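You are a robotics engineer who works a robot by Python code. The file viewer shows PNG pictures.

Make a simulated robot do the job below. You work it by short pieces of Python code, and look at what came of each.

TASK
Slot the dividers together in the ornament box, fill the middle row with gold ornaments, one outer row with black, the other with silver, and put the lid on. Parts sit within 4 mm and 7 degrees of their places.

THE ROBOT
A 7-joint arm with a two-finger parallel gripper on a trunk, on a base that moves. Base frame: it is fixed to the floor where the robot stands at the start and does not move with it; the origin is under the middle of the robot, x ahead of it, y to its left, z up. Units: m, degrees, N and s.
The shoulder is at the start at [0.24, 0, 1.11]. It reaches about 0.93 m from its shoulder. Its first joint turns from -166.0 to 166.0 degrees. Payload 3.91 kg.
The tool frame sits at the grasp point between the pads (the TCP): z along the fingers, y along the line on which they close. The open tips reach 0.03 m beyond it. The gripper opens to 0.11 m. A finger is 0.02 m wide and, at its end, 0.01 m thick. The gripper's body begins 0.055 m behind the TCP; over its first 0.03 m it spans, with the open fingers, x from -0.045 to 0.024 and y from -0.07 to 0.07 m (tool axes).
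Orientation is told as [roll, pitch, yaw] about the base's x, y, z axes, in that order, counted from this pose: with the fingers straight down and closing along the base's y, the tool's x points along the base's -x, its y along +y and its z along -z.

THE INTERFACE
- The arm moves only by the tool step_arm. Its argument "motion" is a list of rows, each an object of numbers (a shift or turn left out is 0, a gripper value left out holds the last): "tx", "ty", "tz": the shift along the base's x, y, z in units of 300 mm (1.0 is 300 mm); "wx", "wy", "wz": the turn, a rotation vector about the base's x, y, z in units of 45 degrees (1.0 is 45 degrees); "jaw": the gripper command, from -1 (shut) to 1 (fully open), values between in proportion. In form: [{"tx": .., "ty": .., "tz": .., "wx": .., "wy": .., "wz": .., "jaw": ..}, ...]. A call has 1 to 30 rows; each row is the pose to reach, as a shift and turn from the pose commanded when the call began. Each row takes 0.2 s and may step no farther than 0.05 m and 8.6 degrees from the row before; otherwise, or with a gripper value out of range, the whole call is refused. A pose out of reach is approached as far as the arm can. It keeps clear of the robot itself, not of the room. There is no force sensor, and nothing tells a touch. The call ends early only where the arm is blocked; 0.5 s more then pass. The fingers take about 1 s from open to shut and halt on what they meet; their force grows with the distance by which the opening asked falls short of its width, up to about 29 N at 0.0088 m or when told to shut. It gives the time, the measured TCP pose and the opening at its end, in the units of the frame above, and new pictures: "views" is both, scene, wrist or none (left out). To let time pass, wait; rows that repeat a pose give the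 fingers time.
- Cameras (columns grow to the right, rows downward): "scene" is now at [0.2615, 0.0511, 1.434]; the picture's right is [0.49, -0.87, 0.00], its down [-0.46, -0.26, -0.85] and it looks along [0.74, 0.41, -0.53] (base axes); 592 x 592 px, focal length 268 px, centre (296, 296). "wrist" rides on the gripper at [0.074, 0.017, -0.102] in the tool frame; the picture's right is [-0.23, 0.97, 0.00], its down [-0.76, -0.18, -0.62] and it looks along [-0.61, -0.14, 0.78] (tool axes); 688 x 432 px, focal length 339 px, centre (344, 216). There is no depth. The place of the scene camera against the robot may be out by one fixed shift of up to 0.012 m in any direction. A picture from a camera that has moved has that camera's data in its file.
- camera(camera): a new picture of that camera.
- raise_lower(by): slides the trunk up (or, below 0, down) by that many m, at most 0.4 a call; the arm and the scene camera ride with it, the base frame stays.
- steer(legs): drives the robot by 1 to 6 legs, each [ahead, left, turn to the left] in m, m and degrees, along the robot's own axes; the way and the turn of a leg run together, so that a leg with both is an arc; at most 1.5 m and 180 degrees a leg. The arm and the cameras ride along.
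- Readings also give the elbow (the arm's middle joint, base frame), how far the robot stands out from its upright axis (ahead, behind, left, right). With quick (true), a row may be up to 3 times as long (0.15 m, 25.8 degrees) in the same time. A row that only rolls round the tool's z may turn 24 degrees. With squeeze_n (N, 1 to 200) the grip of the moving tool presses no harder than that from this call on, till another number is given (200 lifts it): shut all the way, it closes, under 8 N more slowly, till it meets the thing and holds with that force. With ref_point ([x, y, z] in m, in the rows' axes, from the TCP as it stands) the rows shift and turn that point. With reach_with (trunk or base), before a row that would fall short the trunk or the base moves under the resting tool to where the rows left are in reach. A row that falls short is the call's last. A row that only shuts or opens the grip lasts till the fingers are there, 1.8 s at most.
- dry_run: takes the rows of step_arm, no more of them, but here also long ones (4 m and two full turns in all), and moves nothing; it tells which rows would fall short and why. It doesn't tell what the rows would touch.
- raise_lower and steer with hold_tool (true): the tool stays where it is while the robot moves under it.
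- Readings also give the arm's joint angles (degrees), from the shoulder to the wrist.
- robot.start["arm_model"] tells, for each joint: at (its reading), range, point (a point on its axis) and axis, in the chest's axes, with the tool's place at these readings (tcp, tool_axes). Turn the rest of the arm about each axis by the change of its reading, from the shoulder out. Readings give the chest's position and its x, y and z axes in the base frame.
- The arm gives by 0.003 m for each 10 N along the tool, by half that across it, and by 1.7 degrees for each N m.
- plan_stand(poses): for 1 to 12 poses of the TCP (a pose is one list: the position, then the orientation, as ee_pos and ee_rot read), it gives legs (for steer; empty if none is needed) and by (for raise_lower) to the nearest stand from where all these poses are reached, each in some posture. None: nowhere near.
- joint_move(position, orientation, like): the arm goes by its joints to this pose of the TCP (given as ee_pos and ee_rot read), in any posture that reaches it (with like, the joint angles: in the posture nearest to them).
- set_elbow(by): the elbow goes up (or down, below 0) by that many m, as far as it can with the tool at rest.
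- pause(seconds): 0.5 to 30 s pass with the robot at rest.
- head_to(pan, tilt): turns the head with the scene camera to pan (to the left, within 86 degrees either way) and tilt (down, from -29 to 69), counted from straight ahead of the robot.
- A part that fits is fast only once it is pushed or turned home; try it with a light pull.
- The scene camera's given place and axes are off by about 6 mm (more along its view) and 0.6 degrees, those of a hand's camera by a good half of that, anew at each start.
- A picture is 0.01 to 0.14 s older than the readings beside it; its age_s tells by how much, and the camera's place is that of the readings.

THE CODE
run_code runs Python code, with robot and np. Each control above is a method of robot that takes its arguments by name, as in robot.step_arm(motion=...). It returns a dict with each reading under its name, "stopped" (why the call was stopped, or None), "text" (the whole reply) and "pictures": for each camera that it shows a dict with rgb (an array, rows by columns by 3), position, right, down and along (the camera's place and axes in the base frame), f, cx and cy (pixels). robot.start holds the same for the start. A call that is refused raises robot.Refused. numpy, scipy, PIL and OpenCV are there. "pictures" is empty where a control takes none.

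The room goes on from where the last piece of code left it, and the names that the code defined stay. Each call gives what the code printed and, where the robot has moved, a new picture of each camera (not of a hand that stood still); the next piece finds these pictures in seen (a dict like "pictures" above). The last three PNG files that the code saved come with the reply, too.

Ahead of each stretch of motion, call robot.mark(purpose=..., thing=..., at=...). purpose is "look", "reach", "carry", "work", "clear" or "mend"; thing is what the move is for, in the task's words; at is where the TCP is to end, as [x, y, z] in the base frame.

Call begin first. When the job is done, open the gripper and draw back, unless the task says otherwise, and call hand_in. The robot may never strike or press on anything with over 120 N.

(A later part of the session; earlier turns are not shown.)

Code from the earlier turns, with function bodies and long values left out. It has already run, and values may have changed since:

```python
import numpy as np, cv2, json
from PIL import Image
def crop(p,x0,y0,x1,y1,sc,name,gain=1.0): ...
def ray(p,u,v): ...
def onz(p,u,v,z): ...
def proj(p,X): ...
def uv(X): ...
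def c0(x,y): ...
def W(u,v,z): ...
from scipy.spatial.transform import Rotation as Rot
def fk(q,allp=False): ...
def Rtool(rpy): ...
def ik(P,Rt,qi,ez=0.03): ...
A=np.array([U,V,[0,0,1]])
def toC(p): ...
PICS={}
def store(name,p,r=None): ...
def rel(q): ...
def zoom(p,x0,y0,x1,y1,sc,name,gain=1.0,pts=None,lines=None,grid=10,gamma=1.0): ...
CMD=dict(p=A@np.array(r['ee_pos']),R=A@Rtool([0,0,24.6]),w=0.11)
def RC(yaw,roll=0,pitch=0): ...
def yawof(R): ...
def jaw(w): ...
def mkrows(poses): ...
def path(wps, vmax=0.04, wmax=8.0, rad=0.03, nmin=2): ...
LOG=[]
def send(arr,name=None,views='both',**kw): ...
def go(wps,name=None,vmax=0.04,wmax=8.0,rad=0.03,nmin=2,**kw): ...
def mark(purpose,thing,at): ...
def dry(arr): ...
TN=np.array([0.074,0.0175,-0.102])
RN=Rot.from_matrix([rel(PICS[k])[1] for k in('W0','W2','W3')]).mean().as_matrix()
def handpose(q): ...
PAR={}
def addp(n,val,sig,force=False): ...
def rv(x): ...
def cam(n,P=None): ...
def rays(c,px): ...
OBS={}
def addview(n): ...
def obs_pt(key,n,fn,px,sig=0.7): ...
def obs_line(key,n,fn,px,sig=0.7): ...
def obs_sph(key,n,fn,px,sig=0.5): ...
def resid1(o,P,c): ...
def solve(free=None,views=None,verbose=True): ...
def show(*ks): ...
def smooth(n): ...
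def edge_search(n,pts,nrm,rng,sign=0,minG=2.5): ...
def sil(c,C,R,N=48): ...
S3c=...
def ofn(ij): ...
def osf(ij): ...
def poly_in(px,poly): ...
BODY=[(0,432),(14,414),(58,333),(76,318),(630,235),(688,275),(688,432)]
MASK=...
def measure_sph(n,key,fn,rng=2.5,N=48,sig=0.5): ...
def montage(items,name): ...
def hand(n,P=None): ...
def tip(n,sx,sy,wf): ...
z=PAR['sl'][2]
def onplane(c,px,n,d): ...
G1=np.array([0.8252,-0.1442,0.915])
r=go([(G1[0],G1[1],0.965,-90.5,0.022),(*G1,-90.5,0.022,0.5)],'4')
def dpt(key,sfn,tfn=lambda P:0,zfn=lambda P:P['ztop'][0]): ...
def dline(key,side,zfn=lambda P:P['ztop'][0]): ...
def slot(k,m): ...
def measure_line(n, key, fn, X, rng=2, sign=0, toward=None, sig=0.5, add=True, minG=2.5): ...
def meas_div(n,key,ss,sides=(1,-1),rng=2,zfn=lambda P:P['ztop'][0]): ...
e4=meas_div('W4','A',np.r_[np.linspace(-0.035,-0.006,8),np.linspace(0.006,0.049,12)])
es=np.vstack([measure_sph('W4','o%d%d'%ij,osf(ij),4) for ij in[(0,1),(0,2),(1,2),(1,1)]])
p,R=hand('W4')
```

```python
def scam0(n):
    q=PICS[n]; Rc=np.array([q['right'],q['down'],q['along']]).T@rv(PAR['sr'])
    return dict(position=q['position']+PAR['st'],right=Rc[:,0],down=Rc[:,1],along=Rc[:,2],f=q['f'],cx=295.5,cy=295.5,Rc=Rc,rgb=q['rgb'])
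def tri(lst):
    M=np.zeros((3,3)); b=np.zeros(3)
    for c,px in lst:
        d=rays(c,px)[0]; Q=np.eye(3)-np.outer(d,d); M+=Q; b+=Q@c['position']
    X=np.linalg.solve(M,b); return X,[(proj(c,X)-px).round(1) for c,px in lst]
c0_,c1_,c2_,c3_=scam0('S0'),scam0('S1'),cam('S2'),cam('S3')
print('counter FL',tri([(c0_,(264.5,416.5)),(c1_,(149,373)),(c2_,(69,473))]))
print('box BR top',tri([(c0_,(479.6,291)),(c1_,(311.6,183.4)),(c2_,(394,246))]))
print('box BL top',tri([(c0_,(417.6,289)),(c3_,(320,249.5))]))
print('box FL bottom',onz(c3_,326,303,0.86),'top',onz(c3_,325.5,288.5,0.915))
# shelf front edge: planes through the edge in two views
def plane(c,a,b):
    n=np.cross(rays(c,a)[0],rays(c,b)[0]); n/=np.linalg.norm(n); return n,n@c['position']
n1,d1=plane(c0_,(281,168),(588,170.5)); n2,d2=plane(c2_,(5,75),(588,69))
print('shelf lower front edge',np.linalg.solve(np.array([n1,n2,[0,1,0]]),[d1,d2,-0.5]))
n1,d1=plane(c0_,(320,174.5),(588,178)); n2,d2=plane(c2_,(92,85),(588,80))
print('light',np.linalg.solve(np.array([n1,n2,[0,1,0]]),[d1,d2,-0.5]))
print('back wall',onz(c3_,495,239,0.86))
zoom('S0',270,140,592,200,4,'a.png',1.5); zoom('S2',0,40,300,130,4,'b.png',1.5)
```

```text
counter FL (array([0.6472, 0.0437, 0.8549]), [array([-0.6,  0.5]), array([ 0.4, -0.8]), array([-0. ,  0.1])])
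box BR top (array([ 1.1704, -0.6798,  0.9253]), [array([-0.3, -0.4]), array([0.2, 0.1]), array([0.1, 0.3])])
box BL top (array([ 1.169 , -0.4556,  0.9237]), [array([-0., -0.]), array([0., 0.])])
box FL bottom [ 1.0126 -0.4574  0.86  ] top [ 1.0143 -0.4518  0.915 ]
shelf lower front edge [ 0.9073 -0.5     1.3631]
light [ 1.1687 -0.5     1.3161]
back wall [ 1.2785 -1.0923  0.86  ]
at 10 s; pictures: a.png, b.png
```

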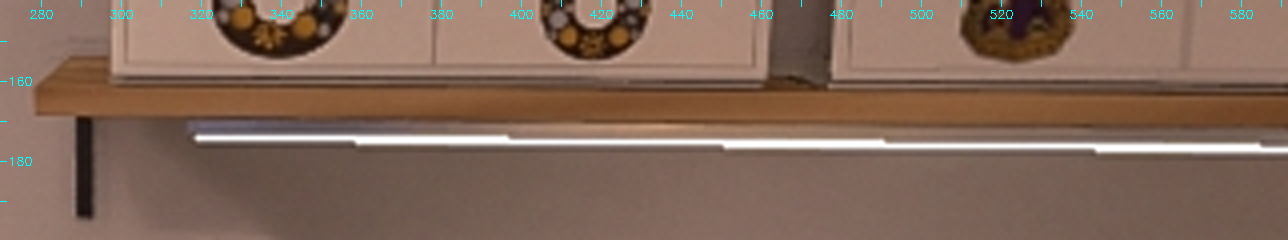

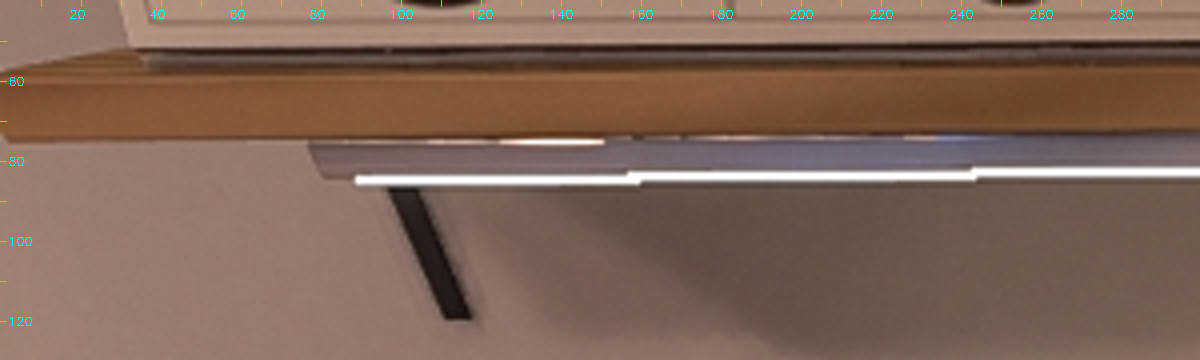

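```python
for p in [(1.115,-0.567,0.915,-90),(1.145,-0.652,0.92,-90),(1.145,-0.652,0.99,-90),(1.145,-0.652,0.92,-45),(1.087,-0.623,0.92,-180),(1.087,-0.567,1.03,-90),(1.15,-0.15,0.915,-90)]:
    arr=[np.r_[0.83,-0.144,1.0,-90,0.022],np.r_[p,0.022]]
    ch=A@np.array(r['chest position'])
    q,e,el=ik(np.array(p[:3])-ch,Rtool([0,0,p[3]]),np.array([55,95,-89,60,-86,92,-60.]))
    print(p,q.round(0),round(e,1)); dry(arr)
```

```text
(1.115, -0.567, 0.915, -90) [ 51.  95. -98.  63. -82.  86. -79.] 0.0
every row is in reach
(1.145, -0.652, 0.92, -90) [  40.   96. -107.   31.  -73.   86. -101.] 0.0
every row is in reach
(1.145, -0.652, 0.99, -90) [  39.   95.  -81.   27.  -96.   98. -102.] 0.0
every row is in reach
(1.145, -0.652, 0.92, -45) [  40.   95. -106.   31.  -73.   86. -145.] 0.0
every row is in reach
(1.087, -0.623, 0.92, -180) [ 57.  95. -97.  64. -82.  86.   6.] 0.0
every row is in reach
(1.087, -0.567, 1.03, -90) [ 54.  94. -76.  68. -92. 105. -76.] 0.0
every row is in reach
(1.15, -0.15, 0.915, -90) [   9.   96. -100.   52.  -80.   85.  -47.] 0.0
every row is in reach
at 10 s; pictures: scene, wrist
```

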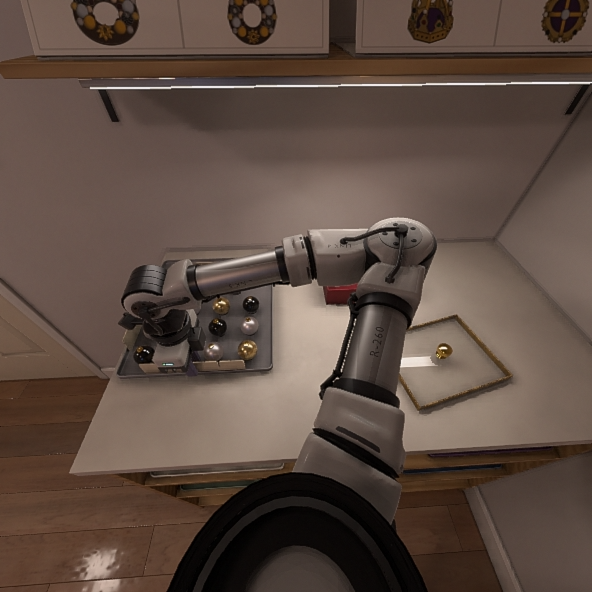

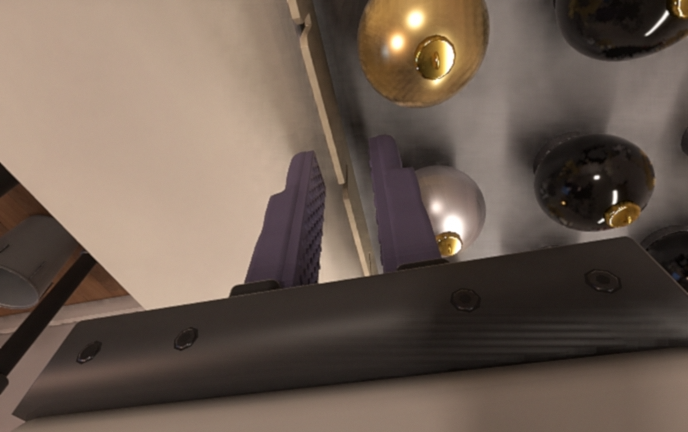

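```python
def vcam(p,yaw):
    R=RC(yaw); Rc=R@RN@rv(PAR['wr'])
    return dict(position=np.array(p)+R@(TN+PAR['wt']),right=Rc[:,0],down=Rc[:,1],along=Rc[:,2],f=338.6,cx=343.5,cy=215.5,Rc=Rc)
def simview(p,yaw,segs,base='W4'):
    im=(PICS[base]['rgb']*0.6).astype(np.uint8).copy(); c=vcam(p,yaw)
    for a,b in segs:
        X=np.linspace(a,b,30); X=X[((X-c['position'])@c['along'])>0.02]
        if len(X)>1: cv2.polylines(im,[proj(c,X).astype(np.int32)],False,(0,255,0),1)
    return im
cs=[(1.003,-0.455),(1.17,-0.455),(1.17,-0.68),(1.003,-0.68)]
segs=[(np.r_[cs[i],z],np.r_[cs[(i+1)%4],z]) for i in range(4) for z in(0.922,0.863)]+[(np.r_[u,v,0.863],np.r_[u,v,0.907]) for u in(1.059,1.114) for v in(-0.461,-0.674)]
ims=[simview(p,y,segs) for p,y in[((1.0,-0.49,1.03),-90),((1.0,-0.53,1.03),-90),((1.0,-0.57,1.02),-90),((1.114,-0.567,0.985),-90)]]
Image.fromarray(np.vstack([np.hstack(ims[:2]),np.hstack(ims[2:])])).save('a.png')
```

```text
at 10 s; pictures: a.png
```

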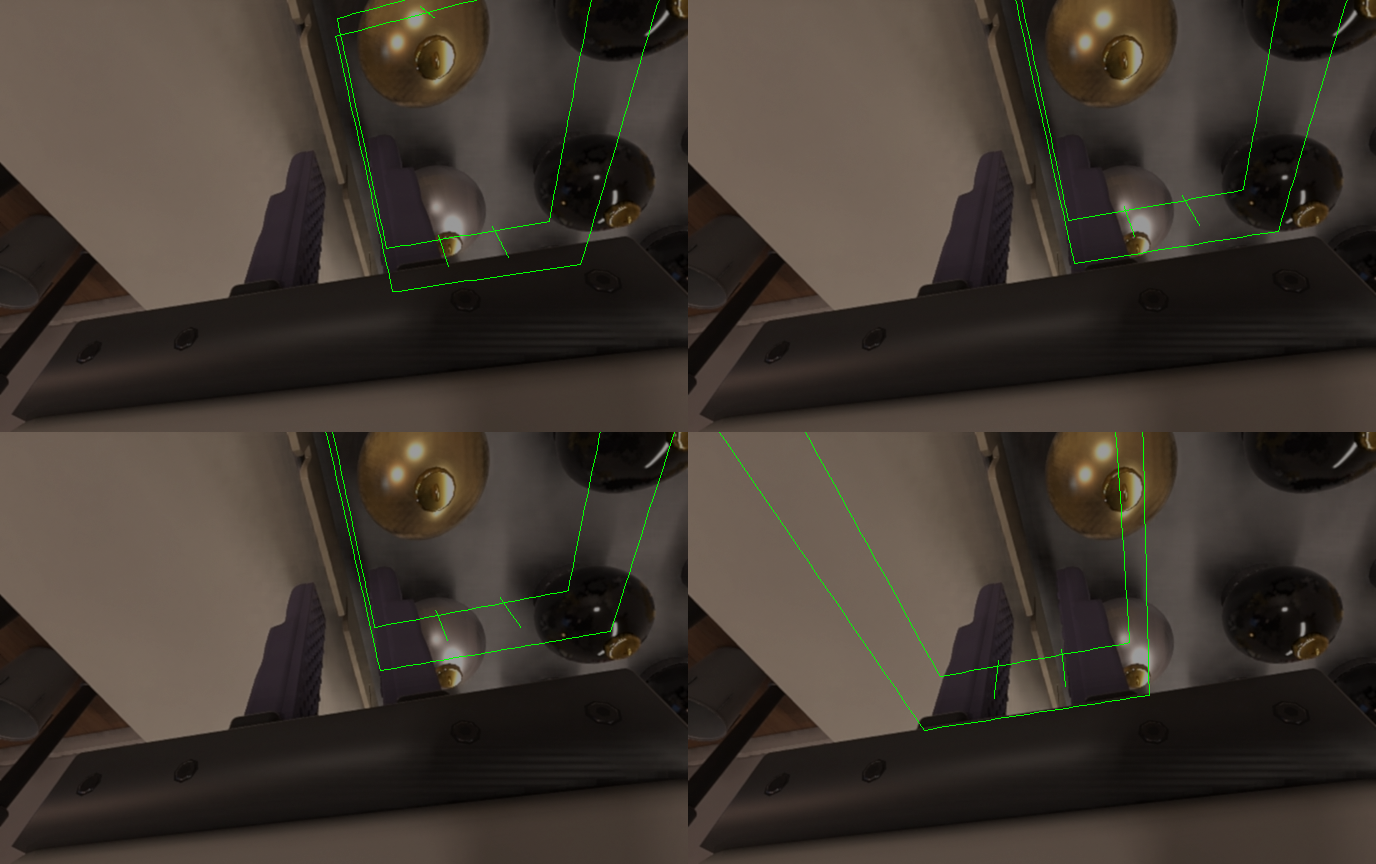

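```python
def grip(w,name=None,**kw): return send([np.r_[CMD['p'],CMD['yaw'],w]],name,**kw)
r=grip(0.0)
mark('carry','first long divider',(1.059,-0.567,0.915))
r=go([(G1[0],G1[1],0.945,-90.5,0,0.4),(G1[0],G1[1],1.01,-90.5,0),(0.99,-0.44,1.02,-90,0)],'5')
```

```text
None t 10.6 cmd [ 0.8252 -0.1442  0.915 ] -90.5 err mm [ 0.7 -0.8 -0.1] deg [ 0.1 -0.2  0.1] w 0.0018 q [31.6, 99.6, -93.5, 127.7, -84.7, 81.3, 5.6] chest z 1.1134 
5 t 13.7 cmd [ 0.99 -0.44  1.02] -90.0 err mm [-1.  -0.5  1. ] deg [-0.1 -0.1  0.2] w 0.0018 q [62.3, 99.7, -80.9, 101.4, -78.9, 97.0, -49.9] chest z 1.1095
at 14 s; pictures: scene, wrist
```

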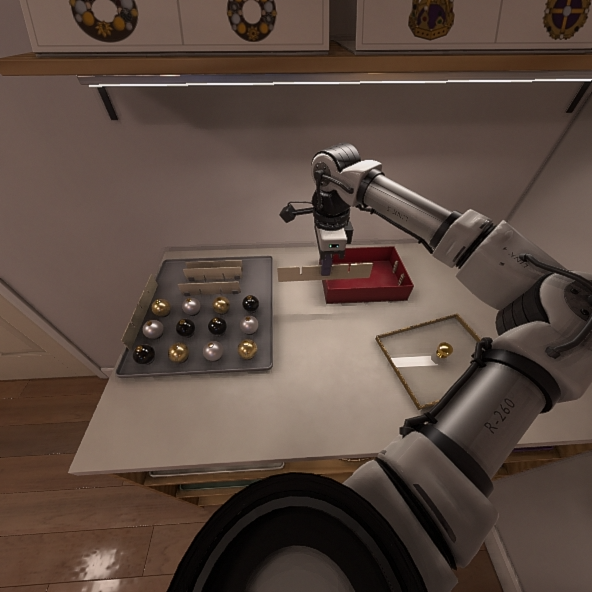

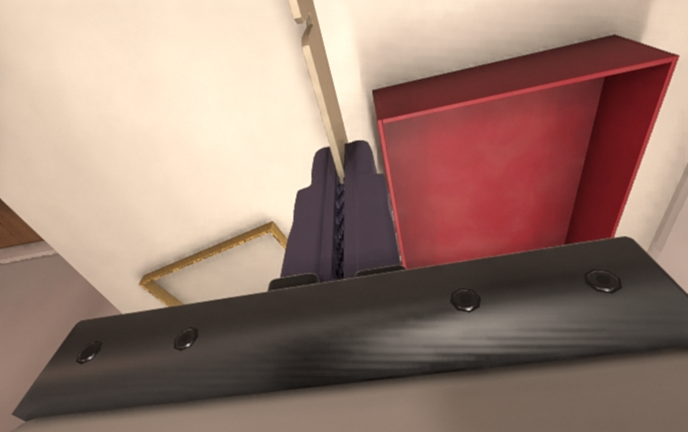

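```python
zoom('W5',360,20,688,280,4,'a.png',1.2)
zoom('S5',270,235,425,315,8,'b.png',1.3)
montage([('W5',280,0,370,190,5),('W4',280,0,370,190,5)],'c.png')
```

```text
at 14 s; pictures: a.png, b.png, c.png
```

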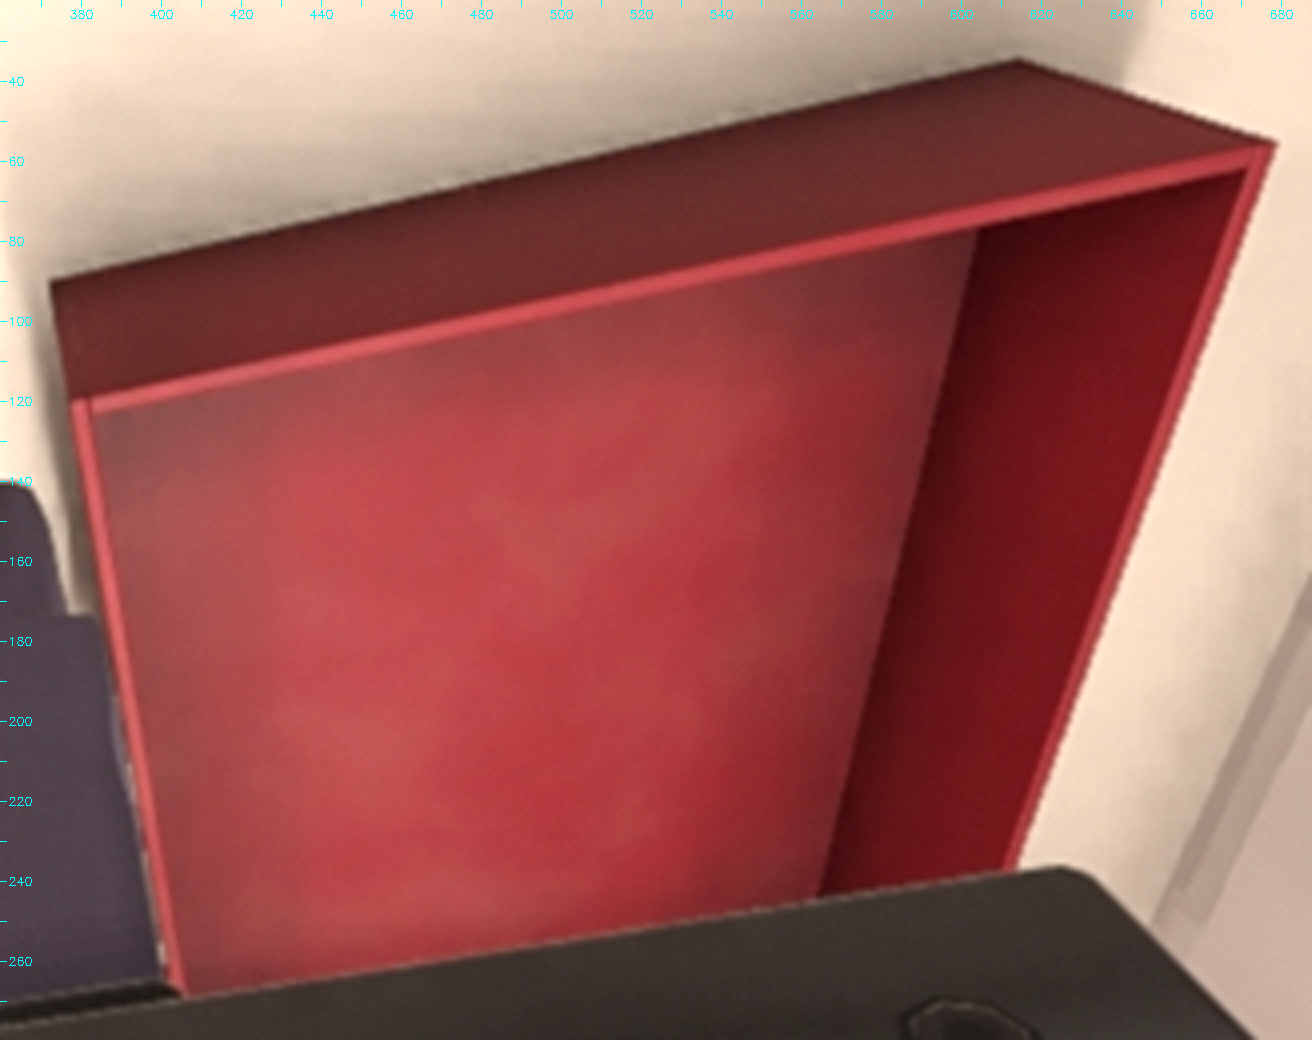

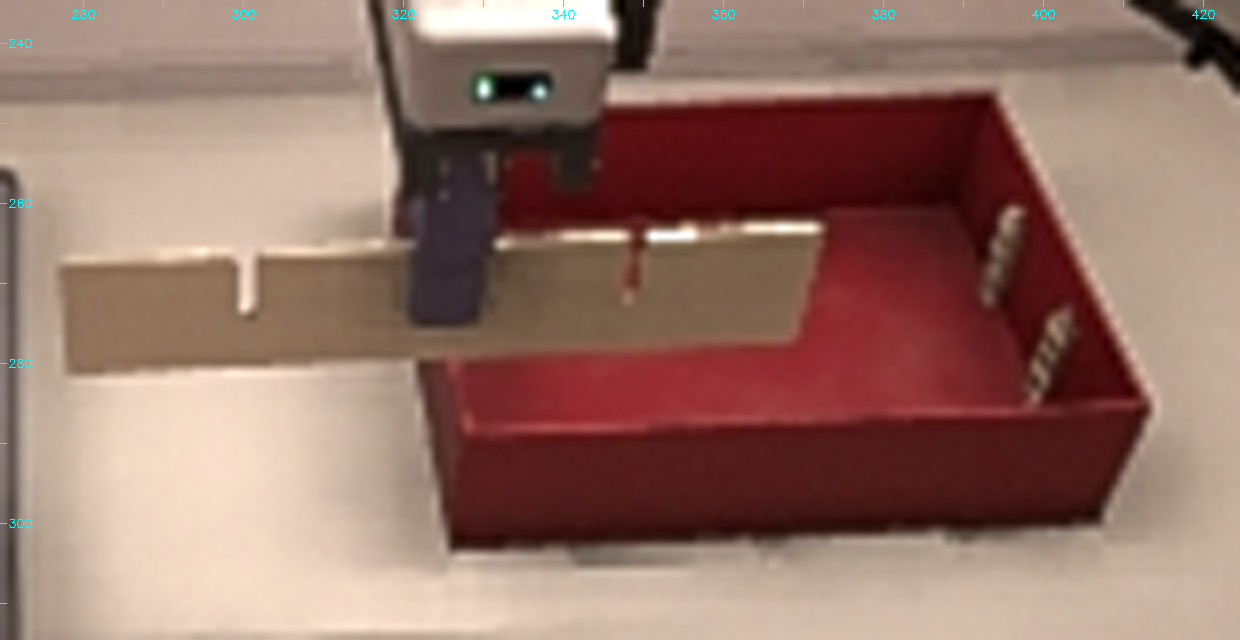

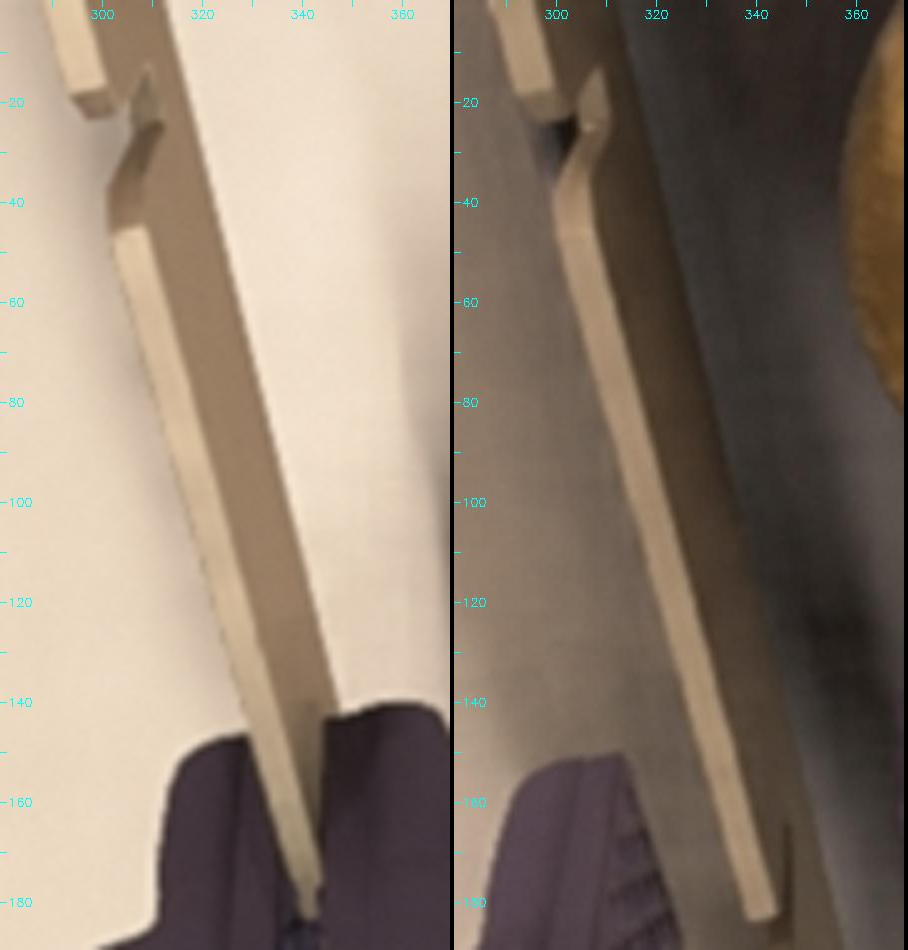

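```python
addp('B',[1.087,-0.567,0],[0.02,0.02,0.1]); addp('bW',0.168,0.02); addp('bL',0.226,0.02); addp('bt',0.003,0.002); addp('bz',0.922,0.01); addp('z0',0.858,0.01); addp('bf',0.861,0.01)
def bpt(fx,key='B'):
    def f(P):
        u,v,a=P[key]; x,y,z=fx(P); c_,s_=np.cos(a),np.sin(a)
        return np.array([u+c_*x-s_*y,v+s_*x+c_*y,z])
    return f
def bc(sx,sy,inner,zk,key='B'): return bpt(lambda P:(sx*(P['bW'][0]/2-inner*P['bt'][0]),sy*(P['bL'][0]/2-inner*P['bt'][0]),P[zk][0]),key)
for k,px in[((-1,1,0,'bz'),(377.3,119.6)),((1,1,0,'bz'),(679,55.5)),((-1,1,0,'z0'),(372,90.3)),((1,1,0,'z0'),(614.3,34.3)),((-1,1,1,'bz'),(383,123.3)),((1,1,1,'bz'),(671,61.3))]: obs_pt(str(k),'W5',bc(*k),px)
for k,px in[((-1,-1,0,'bz'),(413.5,285)),((1,-1,0,'bz'),(394.3,246)),((-1,-1,0,'z0'),(407.3,299.7)),((-1,1,0,'z0'),(325.7,303.3))]: obs_pt(str(k),'S5',bc(*k),px,0.6)
obs_pt('bl','S3',bc(1,1,0,'bz'),(320,249.5))
obs_line('floorback','W5',lambda P:(bc(1,1,1,'bf')(P),bc(1,-1,1,'bf')(P)),[(604.3,78),(564,243)])
S5c={(0,0):(143.5,353.7),(1,0):(152.5,329),(2,0):(160.5,307.3),**S3c}
for ij in S5c: measure_sph('S5','o%d%d'%ij,osf(ij),1.5,32,0.4)
solve()
def bedge(n,k1,k2,toward,sign=0,t0=0.05,t1=0.95,N=30,rng=1.5,key='B',**kw):
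    f1,f2=bc(*k1,key=key),bc(*k2,key=key); X=f1(PAR)+(f2(PAR)-f1(PAR))*np.linspace(t0,t1,N)[:,None]
    return measure_line(n,str((k1,k2)),lambda P:(f1(P),f2(P)),X,rng,sign,toward,**kw)
MASK['W5']=[BODY,[(345,140),(368,139),(377,172),(385,173),(402,266),(280,282),(296,192),(315,150)]]
E=[bedge('W5',(-1,1,0,'bz'),(1,1,0,'bz'),(0,1,0),-1),bedge('W5',(-1,1,1,'bz'),(1,1,1,'bz'),(0,-1,0),-1),
   bedge('W5',(1,1,0,'bz'),(1,-1,0,'bz'),(1,0,0),1),bedge('W5',(1,1,1,'bz'),(1,-1,1,'bz'),(-1,0,0),-1),
   bedge('W5',(-1,1,1,'bz'),(-1,-1,1,'bz'),(1,0,0),-1),bedge('W5',(-1,1,0,'z0'),(1,1,0,'z0'),(0,1,0),1),bedge('W5',(1,1,1,'bf'),(1,-1,1,'bf'),(1,0,0),-1)]
Es=[bedge('S5',(1,1,0,'bz'),(1,-1,0,'bz'),(1,0,0),1,t0=0.4),bedge('S5',(1,-1,0,'bz'),(-1,-1,0,'bz'),(0,-1,0),1),bedge('S5',(-1,1,0,'z0'),(-1,-1,0,'z0'),(-1,0,0),1),bedge('S5',(-1,-1,0,'z0'),(-1,-1,0,'bz'),(0,-1,0),1,N=8),bedge('S5',(-1,1,0,'z0'),(1,1,0,'z0'),(0,1,0),1,t1=0.4,N=8)]
solve()
show('wt','wr','st','sr','B','bW','bL','bt','bz','z0','bf','ztop','oz','dW5')
zoom('W5',360,20,688,280,4,'a.png',1.2,pts=np.vstack(E))
```

```text
big ('W4', 'tip11') [-0.5  0.9]
wt [-2.  -1.6  3.6] +- [0.4 0.4 0.9]
wr [1.2 0.4 2.1] +- [2.  2.2 1.8]
st [ 7.7  4.7 -1.7] +- [2.3 2.7 2.7]
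sr [ 3.1 -0.8  2.8] +- [4.2 3.9 2.6]
B [1090.4 -567.6   -4.3] +- [1.  1.2 2.8]
bW [168.3] +- [1.1]
bL [224.4] +- [1.2]
bt [2.7] +- [0.1]
bz [918.5] +- [1.5]
z0 [862.1] +- [1.8]
bf [866.4] +- [1.8]
ztop [907.4] +- [1.1]
oz [886.6] +- [1.1]
dW5 [ 0.1 -0.1  0.1  0.8  0.2  0. ] +- [0.6 0.6 0.6 1.3 1.3 1.4]
at 14 s; pictures: a.png
```

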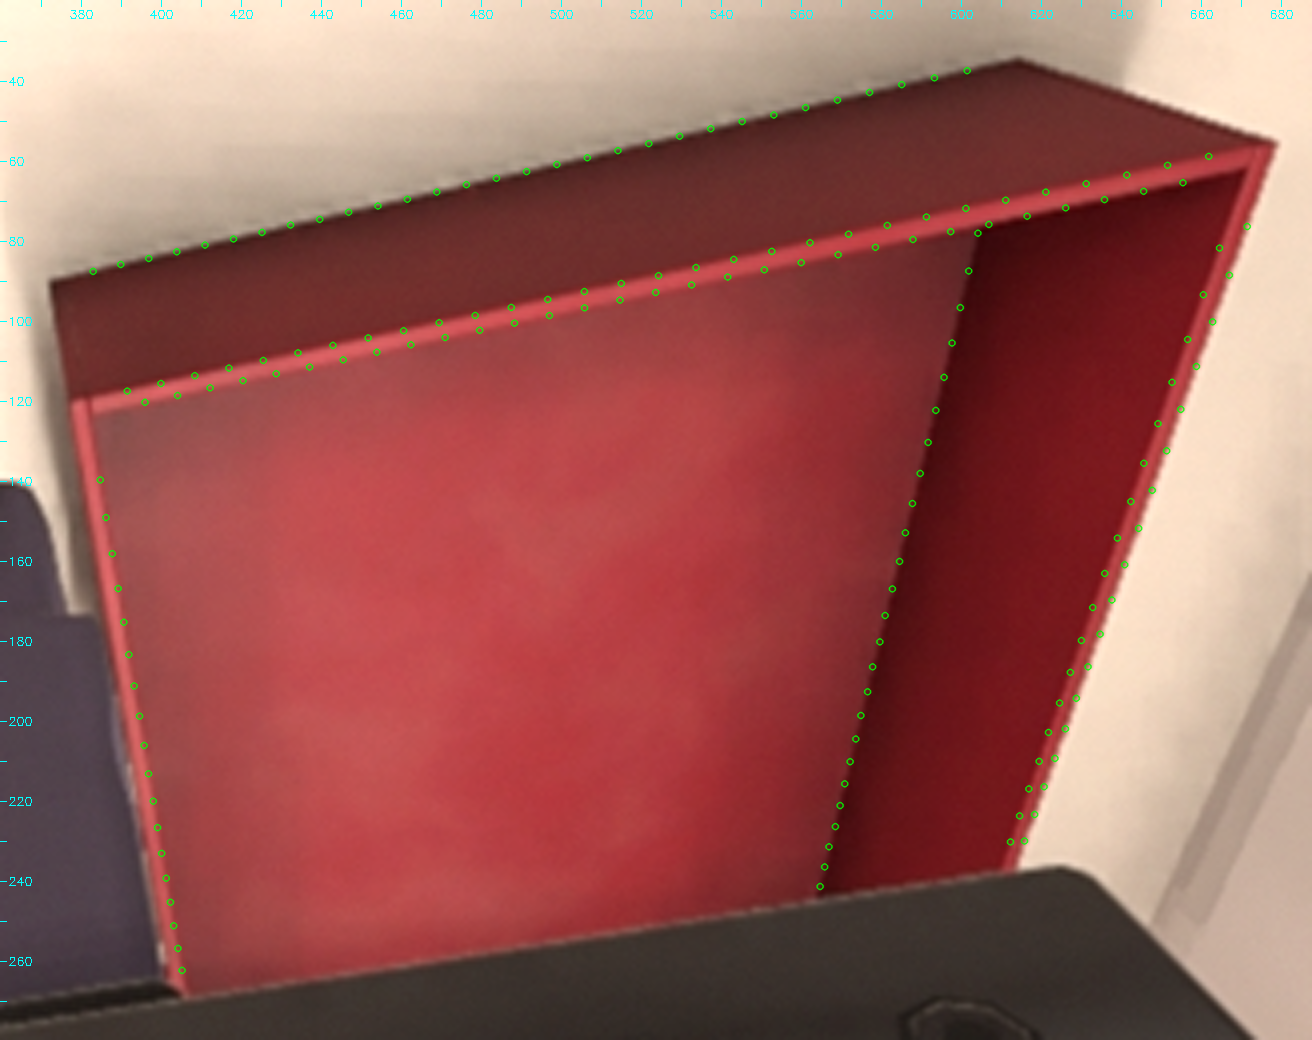

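```python
r=go([(1.02,-0.568,1.0,-90.2,0)],'6')
zoom('W6',360,130,660,280,4,'a.png',1.2)
```

```text
6 t 15.2 cmd [ 1.02  -0.568  1.   ] -90.2 err mm [-0.8 -1.6  0. ] deg [-0.1  0.  -0.1] w 0.0018 q [66.8, 97.4, -83.8, 86.6, -83.0, 96.6, -69.4] chest z 1.1095
at 15 s; pictures: scene, wrist, a.png
```

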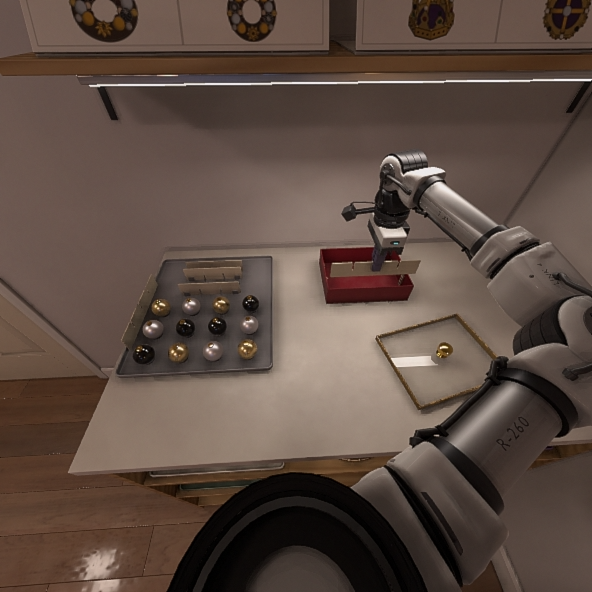

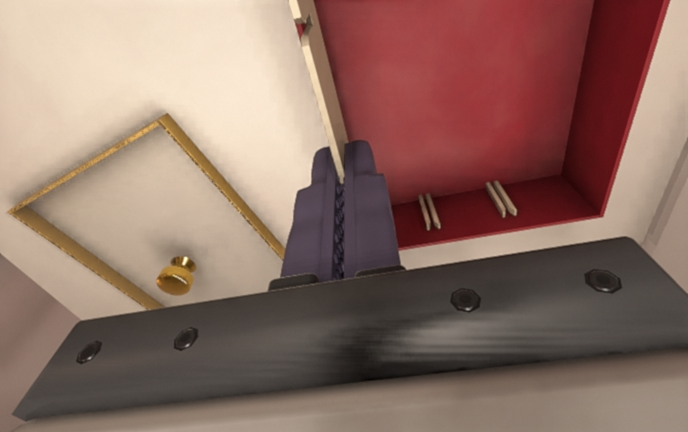

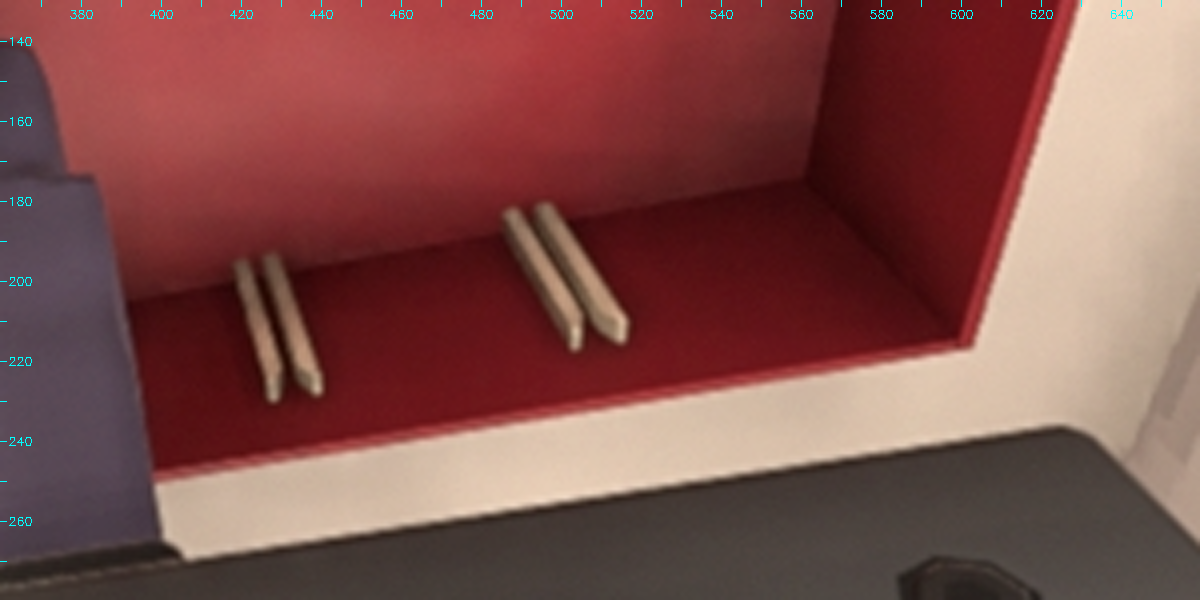

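```python
obs_pt('c1','W6',bc(1,-1,0,'bz'),(602.7,216.7)); obs_pt('c2','W6',bc(1,-1,1,'bf'),(561,174.5))
addp('gp',0.0553,0.003); addp('gr',0.006,0.003); addp('gd',0.007,0.004); addp('gz',0.9,0.01); addp('gs',0.008,0.004); addp('go',0,0.002)
def rib(k,m,top): return bpt(lambda P:(P['go'][0]+k*P['gp'][0]/2+m*(P['gs'] if top else P['gr'])[0]/2,-P['bL'][0]/2+P['bt'][0]+(0 if top else P['gd'][0]),P['gz'][0] if top else P['bf'][0]))
for k,m,pb,pt in[(-1,-1,(419.7,194.3),(428.3,230.3)),(-1,1,(427.3,192.7),(439,228.3)),(1,-1,(487,181.5),(503.3,217.3)),(1,1,(495.7,180.2),(514.7,215.5))]:
    obs_pt(f'rb{k}{m}','W6',rib(k,m,0),pb); obs_pt(f'rt{k}{m}','W6',rib(k,m,1),pt)
solve()
MASK['W6']=MASK['W5']
E=[bedge('W6',(-1,-1,0,'bz'),(1,-1,0,'bz'),(0,-1,0),1),bedge('W6',(-1,-1,1,'bz'),(1,-1,1,'bz'),(0,1,0),-1),
   bedge('W6',(1,1,0,'bz'),(1,-1,0,'bz'),(1,0,0),1),bedge('W6',(1,1,1,'bz'),(1,-1,1,'bz'),(-1,0,0),-1),
   bedge('W6',(1,1,1,'bf'),(1,-1,1,'bf'),(1,0,0),-1),bedge('W6',(-1,-1,1,'bf'),(1,-1,1,'bf'),(0,-1,0),-1)]
Es=[bedge('S6',(1,1,0,'bz'),(1,-1,0,'bz'),(1,0,0),1,t1=0.6),bedge('S6',(-1,1,0,'z0'),(-1,-1,0,'z0'),(-1,0,0),1),bedge('S6',(-1,1,0,'z0'),(1,1,0,'z0'),(0,1,0),1,t1=0.9,N=12)]
for ij in S5c: measure_sph('S6','o%d%d'%ij,osf(ij),1.5,32,0.4)
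solve()
show('wt','wr','st','sr','B','bW','bL','bt','bz','z0','bf','ztop','oz','gp','go','gr','gd','gz','gs','pitch','LL','dW5','dW6')
# divider in the hand (tool frame)
def toolcam(n='W6'):
    Rc=RN@rv(PAR['wr']); return dict(position=TN+PAR['wt'],right=Rc[:,0],down=Rc[:,1],along=Rc[:,2],f=338.6,cx=343.5,cy=215.5,Rc=Rc)
tc=toolcam()
for zt in(0.0070,0.0078,0.0086):
    print(zt,[onz(tc,*x,zt) for x in[(296.5,17.5),(305.3,45.2),(341.5,183)]])
zoom('S6',310,240,430,310,10,'a.png',1.3)
montage([('W6',280,0,370,190,5)],'c.png')
```

```text
big ('W4', 'tip11') [-0.5  0.9]
  big ('W4', 'tip11') [-0.6  0.9]
  big ('W4', 'o01') [ 0.4  0.8  0.7  0.9 -0.6 -1. ]
wt [-2.  -1.6  3.7] +- [0.4 0.3 0.9]
wr [1.  0.  1.8] +- [1.8 1.9 1.7]
st [ 8.9  5.  -1.3] +- [2.  2.3 2.3]
sr [ 1.1 -0.4  2.3] +- [3.7 3.2 2.3]
B [1090.6 -567.3   -3.8] +- [0.7 1.  2.4]
bW [168.5] +- [0.9]
bL [224.] +- [0.8]
bt [2.7] +- [0.1]
bz [918.] +- [1.3]
z0 [861.6] +- [1.5]
bf [865.8] +- [1.6]
ztop [907.5] +- [1.1]
oz [886.7] +- [1.1]
gp [54.8] +- [0.5]
go [0.2] +- [0.4]
gr [6.6] +- [0.6]
gd [5.9] +- [0.4]
gz [904.8] +- [1.5]
gs [8.] +- [0.5]
pitch [55.1] +- [0.3]
LL [213.8] +- [2.5]
dW5 [0.1 0.1 0.1 0.9 0.3 0.2] +- [0.5 0.5 0.5 1.3 1.3 1.2]
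dW6 [-0.  -0.2  0.1  0.1  0.3 -0.2] +- [0.5 0.6 0.5 1.3 1.3 1.2]
0.007 [array([0.06  , 0.0001, 0.007 ]), array([0.0529, 0.0004, 0.007 ]), array([ 0.0054, -0.0004,  0.007 ])]
0.0078 [array([ 0.0599, -0.0001,  0.0078]), array([0.0528, 0.0002, 0.0078]), array([ 0.0049, -0.0005,  0.0078])]
0.0086 [array([ 0.0599, -0.0002,  0.0086]), array([0.0526, 0.0001, 0.0086]), array([ 0.0044, -0.0006,  0.0086])]
at 15 s; pictures: a.png, c.png
```

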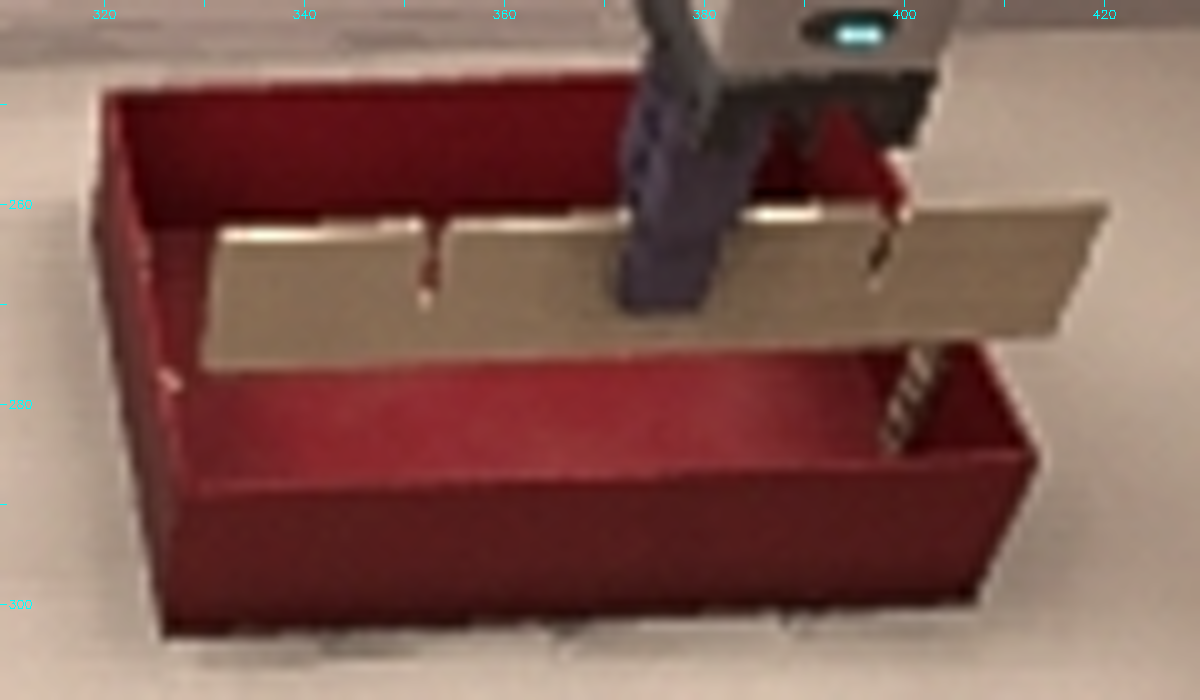

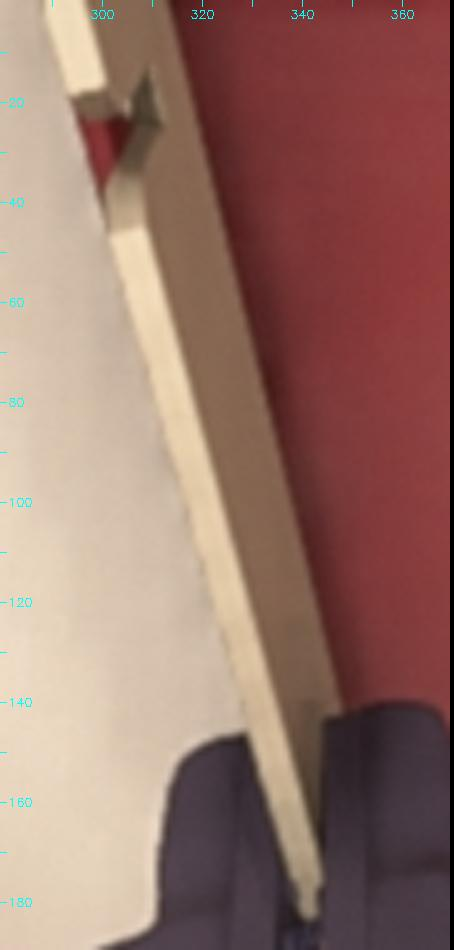

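```python
def inhand(n,zt=0.0078,xs=np.linspace(0.014,0.049,16),th=0.0023):
    tc=toolcam(); out=[]
    for side in(1,-1):
        X=np.c_[xs,np.full(len(xs),side*th/2),np.full(len(xs),zt)]; S=proj(tc,X); t=S[-1]-S[0]; nr=np.array([t[1],-t[0]]); nr/=np.linalg.norm(nr)
        if (proj(tc,X[5]+[0,side*0.001,0])-S[5])@nr<0: nr=-nr
        e=edge_search(n,S,np.tile(nr,(len(S),1)),3,0)
        if len(e)<4: print(side,'few'); continue
        Y=np.array([onz(tc,*x,zt) for x in e]); k=np.polyfit(Y[:,0],Y[:,1],1)
        print(n,'side',side,'angle',np.degrees(k[0]).round(2),'y@0 mm',(k[1]*1000).round(2),'y@.03',(np.polyval(k,0.03)*1000).round(2),'rms',(np.std(Y[:,1]-np.polyval(k,Y[:,0]))*1000).round(2),len(e))
inhand('W5'); inhand('W6'); inhand('W4')
c=cam('S6'); p,R=hand('W6')
for px in[(331.3,263.3),(329.5,276.3),(420.3,260.2),(415,272.8),(352.7,262),(352,269.3),(398.7,260.7)]:
    print(px,R.T@(onplane(c,px,np.array([1.,0,0]),p[0])-p))
c=cam('S5'); p,R=hand('W5')
for px in[(277,268),(278,281.5),(372.5,263.2),(369.3,277)]:
    print(px,R.T@(onplane(c,px,np.array([1.,0,0]),p[0])-p))
print([onplane(toolcam(),x,np.array([0,1.,0]),0.00115) for x in[(313.3,0),(347.3,141)]])
print(np.array([(l['ee']-l['cmd'])*1000 for l in LOG]))
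```

```text
W5 side 1 angle -0.17 y@0 mm 1.34 y@.03 1.25 rms 0.04 16
W5 side -1 angle 0.42 y@0 mm -1.29 y@.03 -1.07 rms 0.21 16
W6 side 1 angle -0.16 y@0 mm 1.37 y@.03 1.29 rms 0.03 16
W6 side -1 angle 0.53 y@0 mm -1.27 y@.03 -0.99 rms 0.14 16
W4 side 1 angle 0.42 y@0 mm 0.52 y@.03 0.74 rms 0.02 16
W4 side -1 angle 0.34 y@0 mm -1.73 y@.03 -1.55 rms 0.05 16
(331.3, 263.3) [ 0.1095 -0.0006  0.0079]
(329.5, 276.3) [ 0.11   -0.0006  0.0502]
(420.3, 260.2) [-0.1084  0.0006  0.0095]
(415, 272.8) [-0.1088  0.0006  0.0506]
(352.7, 262) [ 0.058  -0.0003  0.0066]
(352, 269.3) [ 0.0561 -0.0003  0.0299]
(398.7, 260.7) [-0.0547  0.0003  0.0083]
(277, 268) [0.1096 0.0002 0.0104]
(278, 281.5) [0.1094 0.0002 0.0525]
(372.5, 263.2) [-0.1076 -0.0003  0.0078]
(369.3, 277) [-0.1088 -0.0003  0.0506]
[array([0.0589, 0.0011, 0.053 ]), array([0.0007, 0.0011, 0.0499])]
[[ 0.3833  0.2722  1.9   ]
 [ 0.5991 -0.7814 -0.1   ]
 [ 0.6898 -0.8237 -0.1   ]
 [-1.0189 -0.5363  1.    ]
 [-0.8291 -1.586   0.    ]]
at 15 s; pictures: none, as the robot has not moved
```

```python
def cmdoff():
    d=[];a=[]
    for k,q in PICS.items():
        if k[0]=='W' and 'w' in q and not q.get('contact'):
            Rc=np.array([q['right'],q['down'],q['along']]).T
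            d.append((q['ee']+q['position']-q['R']@TN)/2-q['cp']); a.append((Rot.from_matrix(q['R']@q['cR'].T).as_rotvec()+Rot.from_matrix(Rc@RN.T@q['cR'].T).as_rotvec())/2)
    return np.array(d),np.degrees(a)
d,a=cmdoff(); print((d*1000).round(1),a.round(2))
T1=np.array([1.0632,-0.5680,0.972])
r=go([(T1[0],T1[1],0.985,-90.2,0),(*T1,-90.2,0,0.4)],'7',rad=0.015)
zoom('S7',310,240,430,310,10,'a.png',1.3)
```

```text
[[ 0.2  0.1  1.7]
 [ 0.2 -0.5  0.1]
 [-0.8  0.3  1.1]
 [-1.  -1.2  0.8]] [[-0.18  0.03  0.19]
 [ 0.1  -0.25  0.09]
 [-0.15 -0.12  0.17]
 [-0.07 -0.03 -0.13]]
7 t 16.2 cmd [ 1.0632 -0.568   0.972 ] -90.2 err mm [-0.1 -0.9 -0.2] deg [-0.1  0.  -0.1] w 0.0018 q [59.9, 95.4, -86.7, 76.6, -85.5, 94.5, -73.0] chest z 1.1096
at 16 s; pictures: scene, wrist, a.png
```

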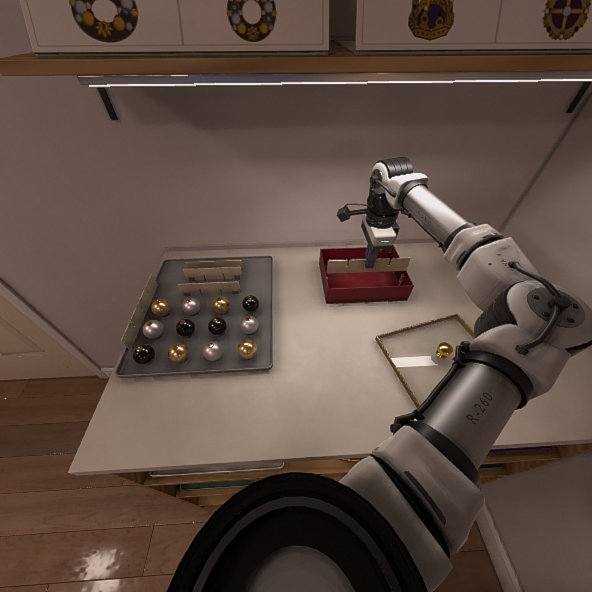

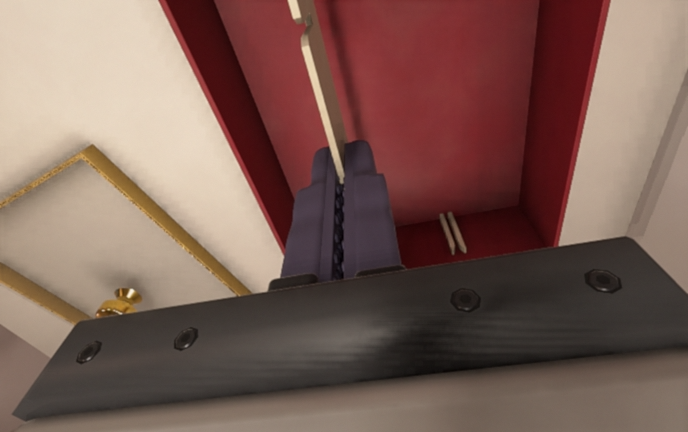

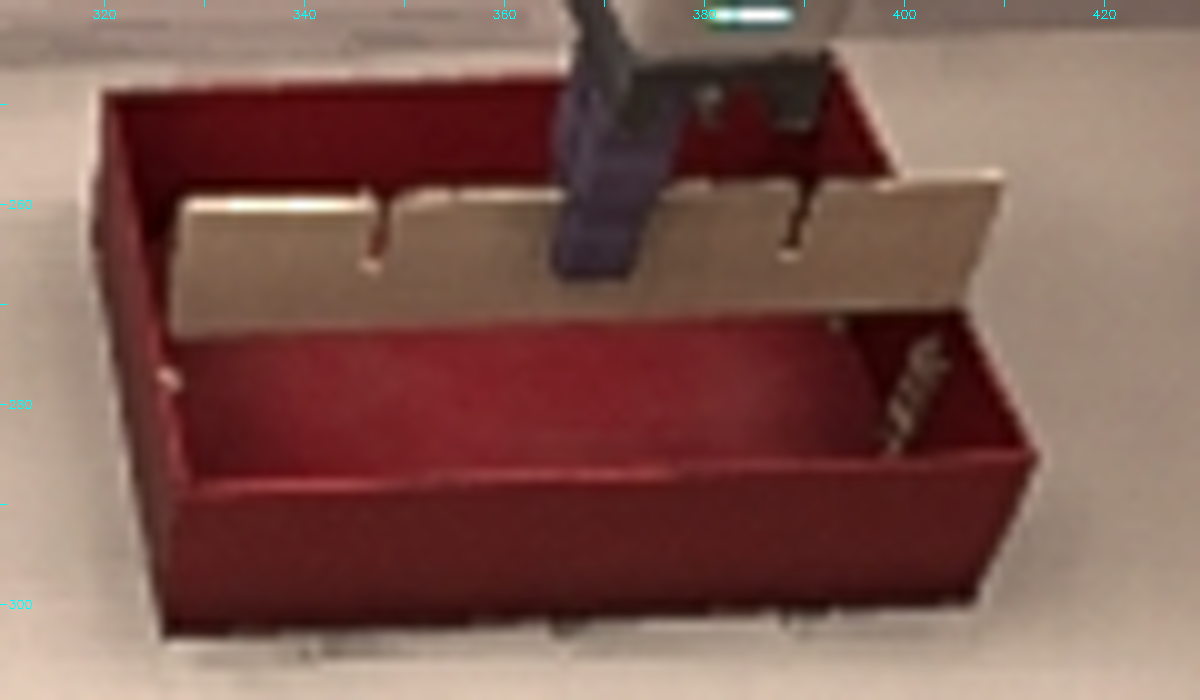

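```python
MASK['W7']=MASK['W5']; addview('W7')
E=[bedge('W7',(1,1,0,'bz'),(1,-1,0,'bz'),(1,0,0),1,rng=2.5),bedge('W7',(1,1,1,'bz'),(1,-1,1,'bz'),(-1,0,0),-1,rng=2.5),bedge('W7',(-1,1,0,'bz'),(-1,-1,0,'bz'),(-1,0,0),1,rng=2.5),bedge('W7',(-1,1,1,'bz'),(-1,-1,1,'bz'),(1,0,0),-1,rng=2.5),
   bedge('W7',(1,1,1,'bf'),(1,-1,1,'bf'),(1,0,0),-1,rng=2.5),bedge('W7',(-1,-1,1,'bf'),(1,-1,1,'bf'),(0,-1,0),-1,t0=0.55,rng=2.5),bedge('W7',(-1,1,1,'bf'),(-1,-1,1,'bf'),(-1,0,0),-1,t1=0.8,rng=2.5)]
Es=[bedge('S7',(1,-1,0,'bz'),(-1,-1,0,'bz'),(0,-1,0),1,t0=0.72,N=8),bedge('S7',(-1,1,0,'z0'),(-1,-1,0,'z0'),(-1,0,0),1),bedge('S7',(-1,1,0,'z0'),(1,1,0,'z0'),(0,1,0),1,t1=0.9,N=12),bedge('S7',(1,1,0,'bz'),(1,-1,0,'bz'),(1,0,0),1,t1=0.55),bedge('S7',(-1,-1,0,'z0'),(-1,-1,0,'bz'),(0,-1,0),1,N=8)]
for ij in S5c: measure_sph('S7','o%d%d'%ij,osf(ij),1.5,32,0.4)
solve()
show('wt','wr','B','bW','bL','bt','bz','z0','bf','gp','go','pitch','dW5','dW6','dW7')
p,R=hand('W7'); print('hand',p,yawof(R))
def row_edge(n,y,x0,x1,ch=1):
    pr=PICS[n]['rgb'][y,x0:x1+1,ch].astype(float); a,b=pr[:2].mean(),pr[-2:].mean()
    return x0-0.5+np.sum((pr-b)/(a-b))
for n,wn,rowsL,rowsR in[('S7','W7',range(262,272),range(259,269)),('S6','W6',range(265,275),range(262,271))]:
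    p,R=hand(wn); c=cam(n); res=[]
    for rows_,sg in((rowsL,1),(rowsR,-1)):
        xs=[]
        for y in rows_:
            zz=np.linspace(0.008,0.05,30); S=proj(c,p+np.c_[np.full(30,sg*0.1085),np.zeros(30),zz]@R.T); x=int(round(np.interp(y,S[:,1],S[:,0])))
            xe=row_edge(n,y,x-3,x+3,2); xs.append((R.T@(onplane(c,(xe,y),np.array([1.,0,0]),p[0])-p))[0])
        res.append(np.median(xs)); print(n,sg,(np.array(xs)*1000).round(1))
    print('len',res[0]-res[1],'centre',(res[0]+res[1])/2)
zoom('W7',140,0,640,280,2,'a.png',1.2,pts=np.vstack(E))
```

```text
big ('W3', 'A0+') [ 0.5 -0.9]
  big ('W4', 'tip11') [-0.6  0.9]
  big ('W4', 'o01') [ 0.4  0.8  0.8  1.  -0.5 -1. ]
wt [-2.  -1.5  3.7] +- [0.4 0.3 0.9]
wr [ 1.1 -0.3  1.9] +- [1.5 1.7 1.6]
B [1090.9 -567.5   -3. ] +- [0.5 0.8 2.2]
bW [168.8] +- [0.8]
bL [224.1] +- [0.6]
bt [2.7] +- [0.1]
bz [917.5] +- [1.1]
z0 [861.1] +- [1.3]
bf [865.1] +- [1.3]
gp [54.9] +- [0.5]
go [0.1] +- [0.3]
pitch [55.1] +- [0.3]
dW5 [0.2 0.1 0.  0.8 0.5 0.7] +- [0.4 0.4 0.4 1.2 1.2 1.1]
dW6 [0.1 0.  0.  0.1 0.4 0.3] +- [0.4 0.5 0.5 1.3 1.2 1.2]
dW7 [-0.1 -0.2  0.3  0.2 -0.1 -0.9] +- [0.4 0.5 0.4 1.2 1.3 1.2]
hand [ 1.0633 -0.5688  0.9723] -90.34234811630559
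S7 1 [111.4 111.  110.1 110.7 110.8 110.1 109.8 110.2 109.3 109.5]
S7 -1 [-108.  -108.6 -108.9 -108.2 -109.  -109.2 -109.8 -109.7 -108.7 -109. ]
len 0.2191312421006027 centre 0.0006212413002668199
S6 1 [110.5 110.3 110.5 110.7 110.4 110.7 110.2 110.  110.1 110.7]
S6 -1 [-108.6 -108.8 -108.1 -109.  -109.8 -109.4 -109.5 -109.2 -109.3]
len 0.21961799719520037 centre 0.0006479986206255547
at 16 s; pictures: a.png
```

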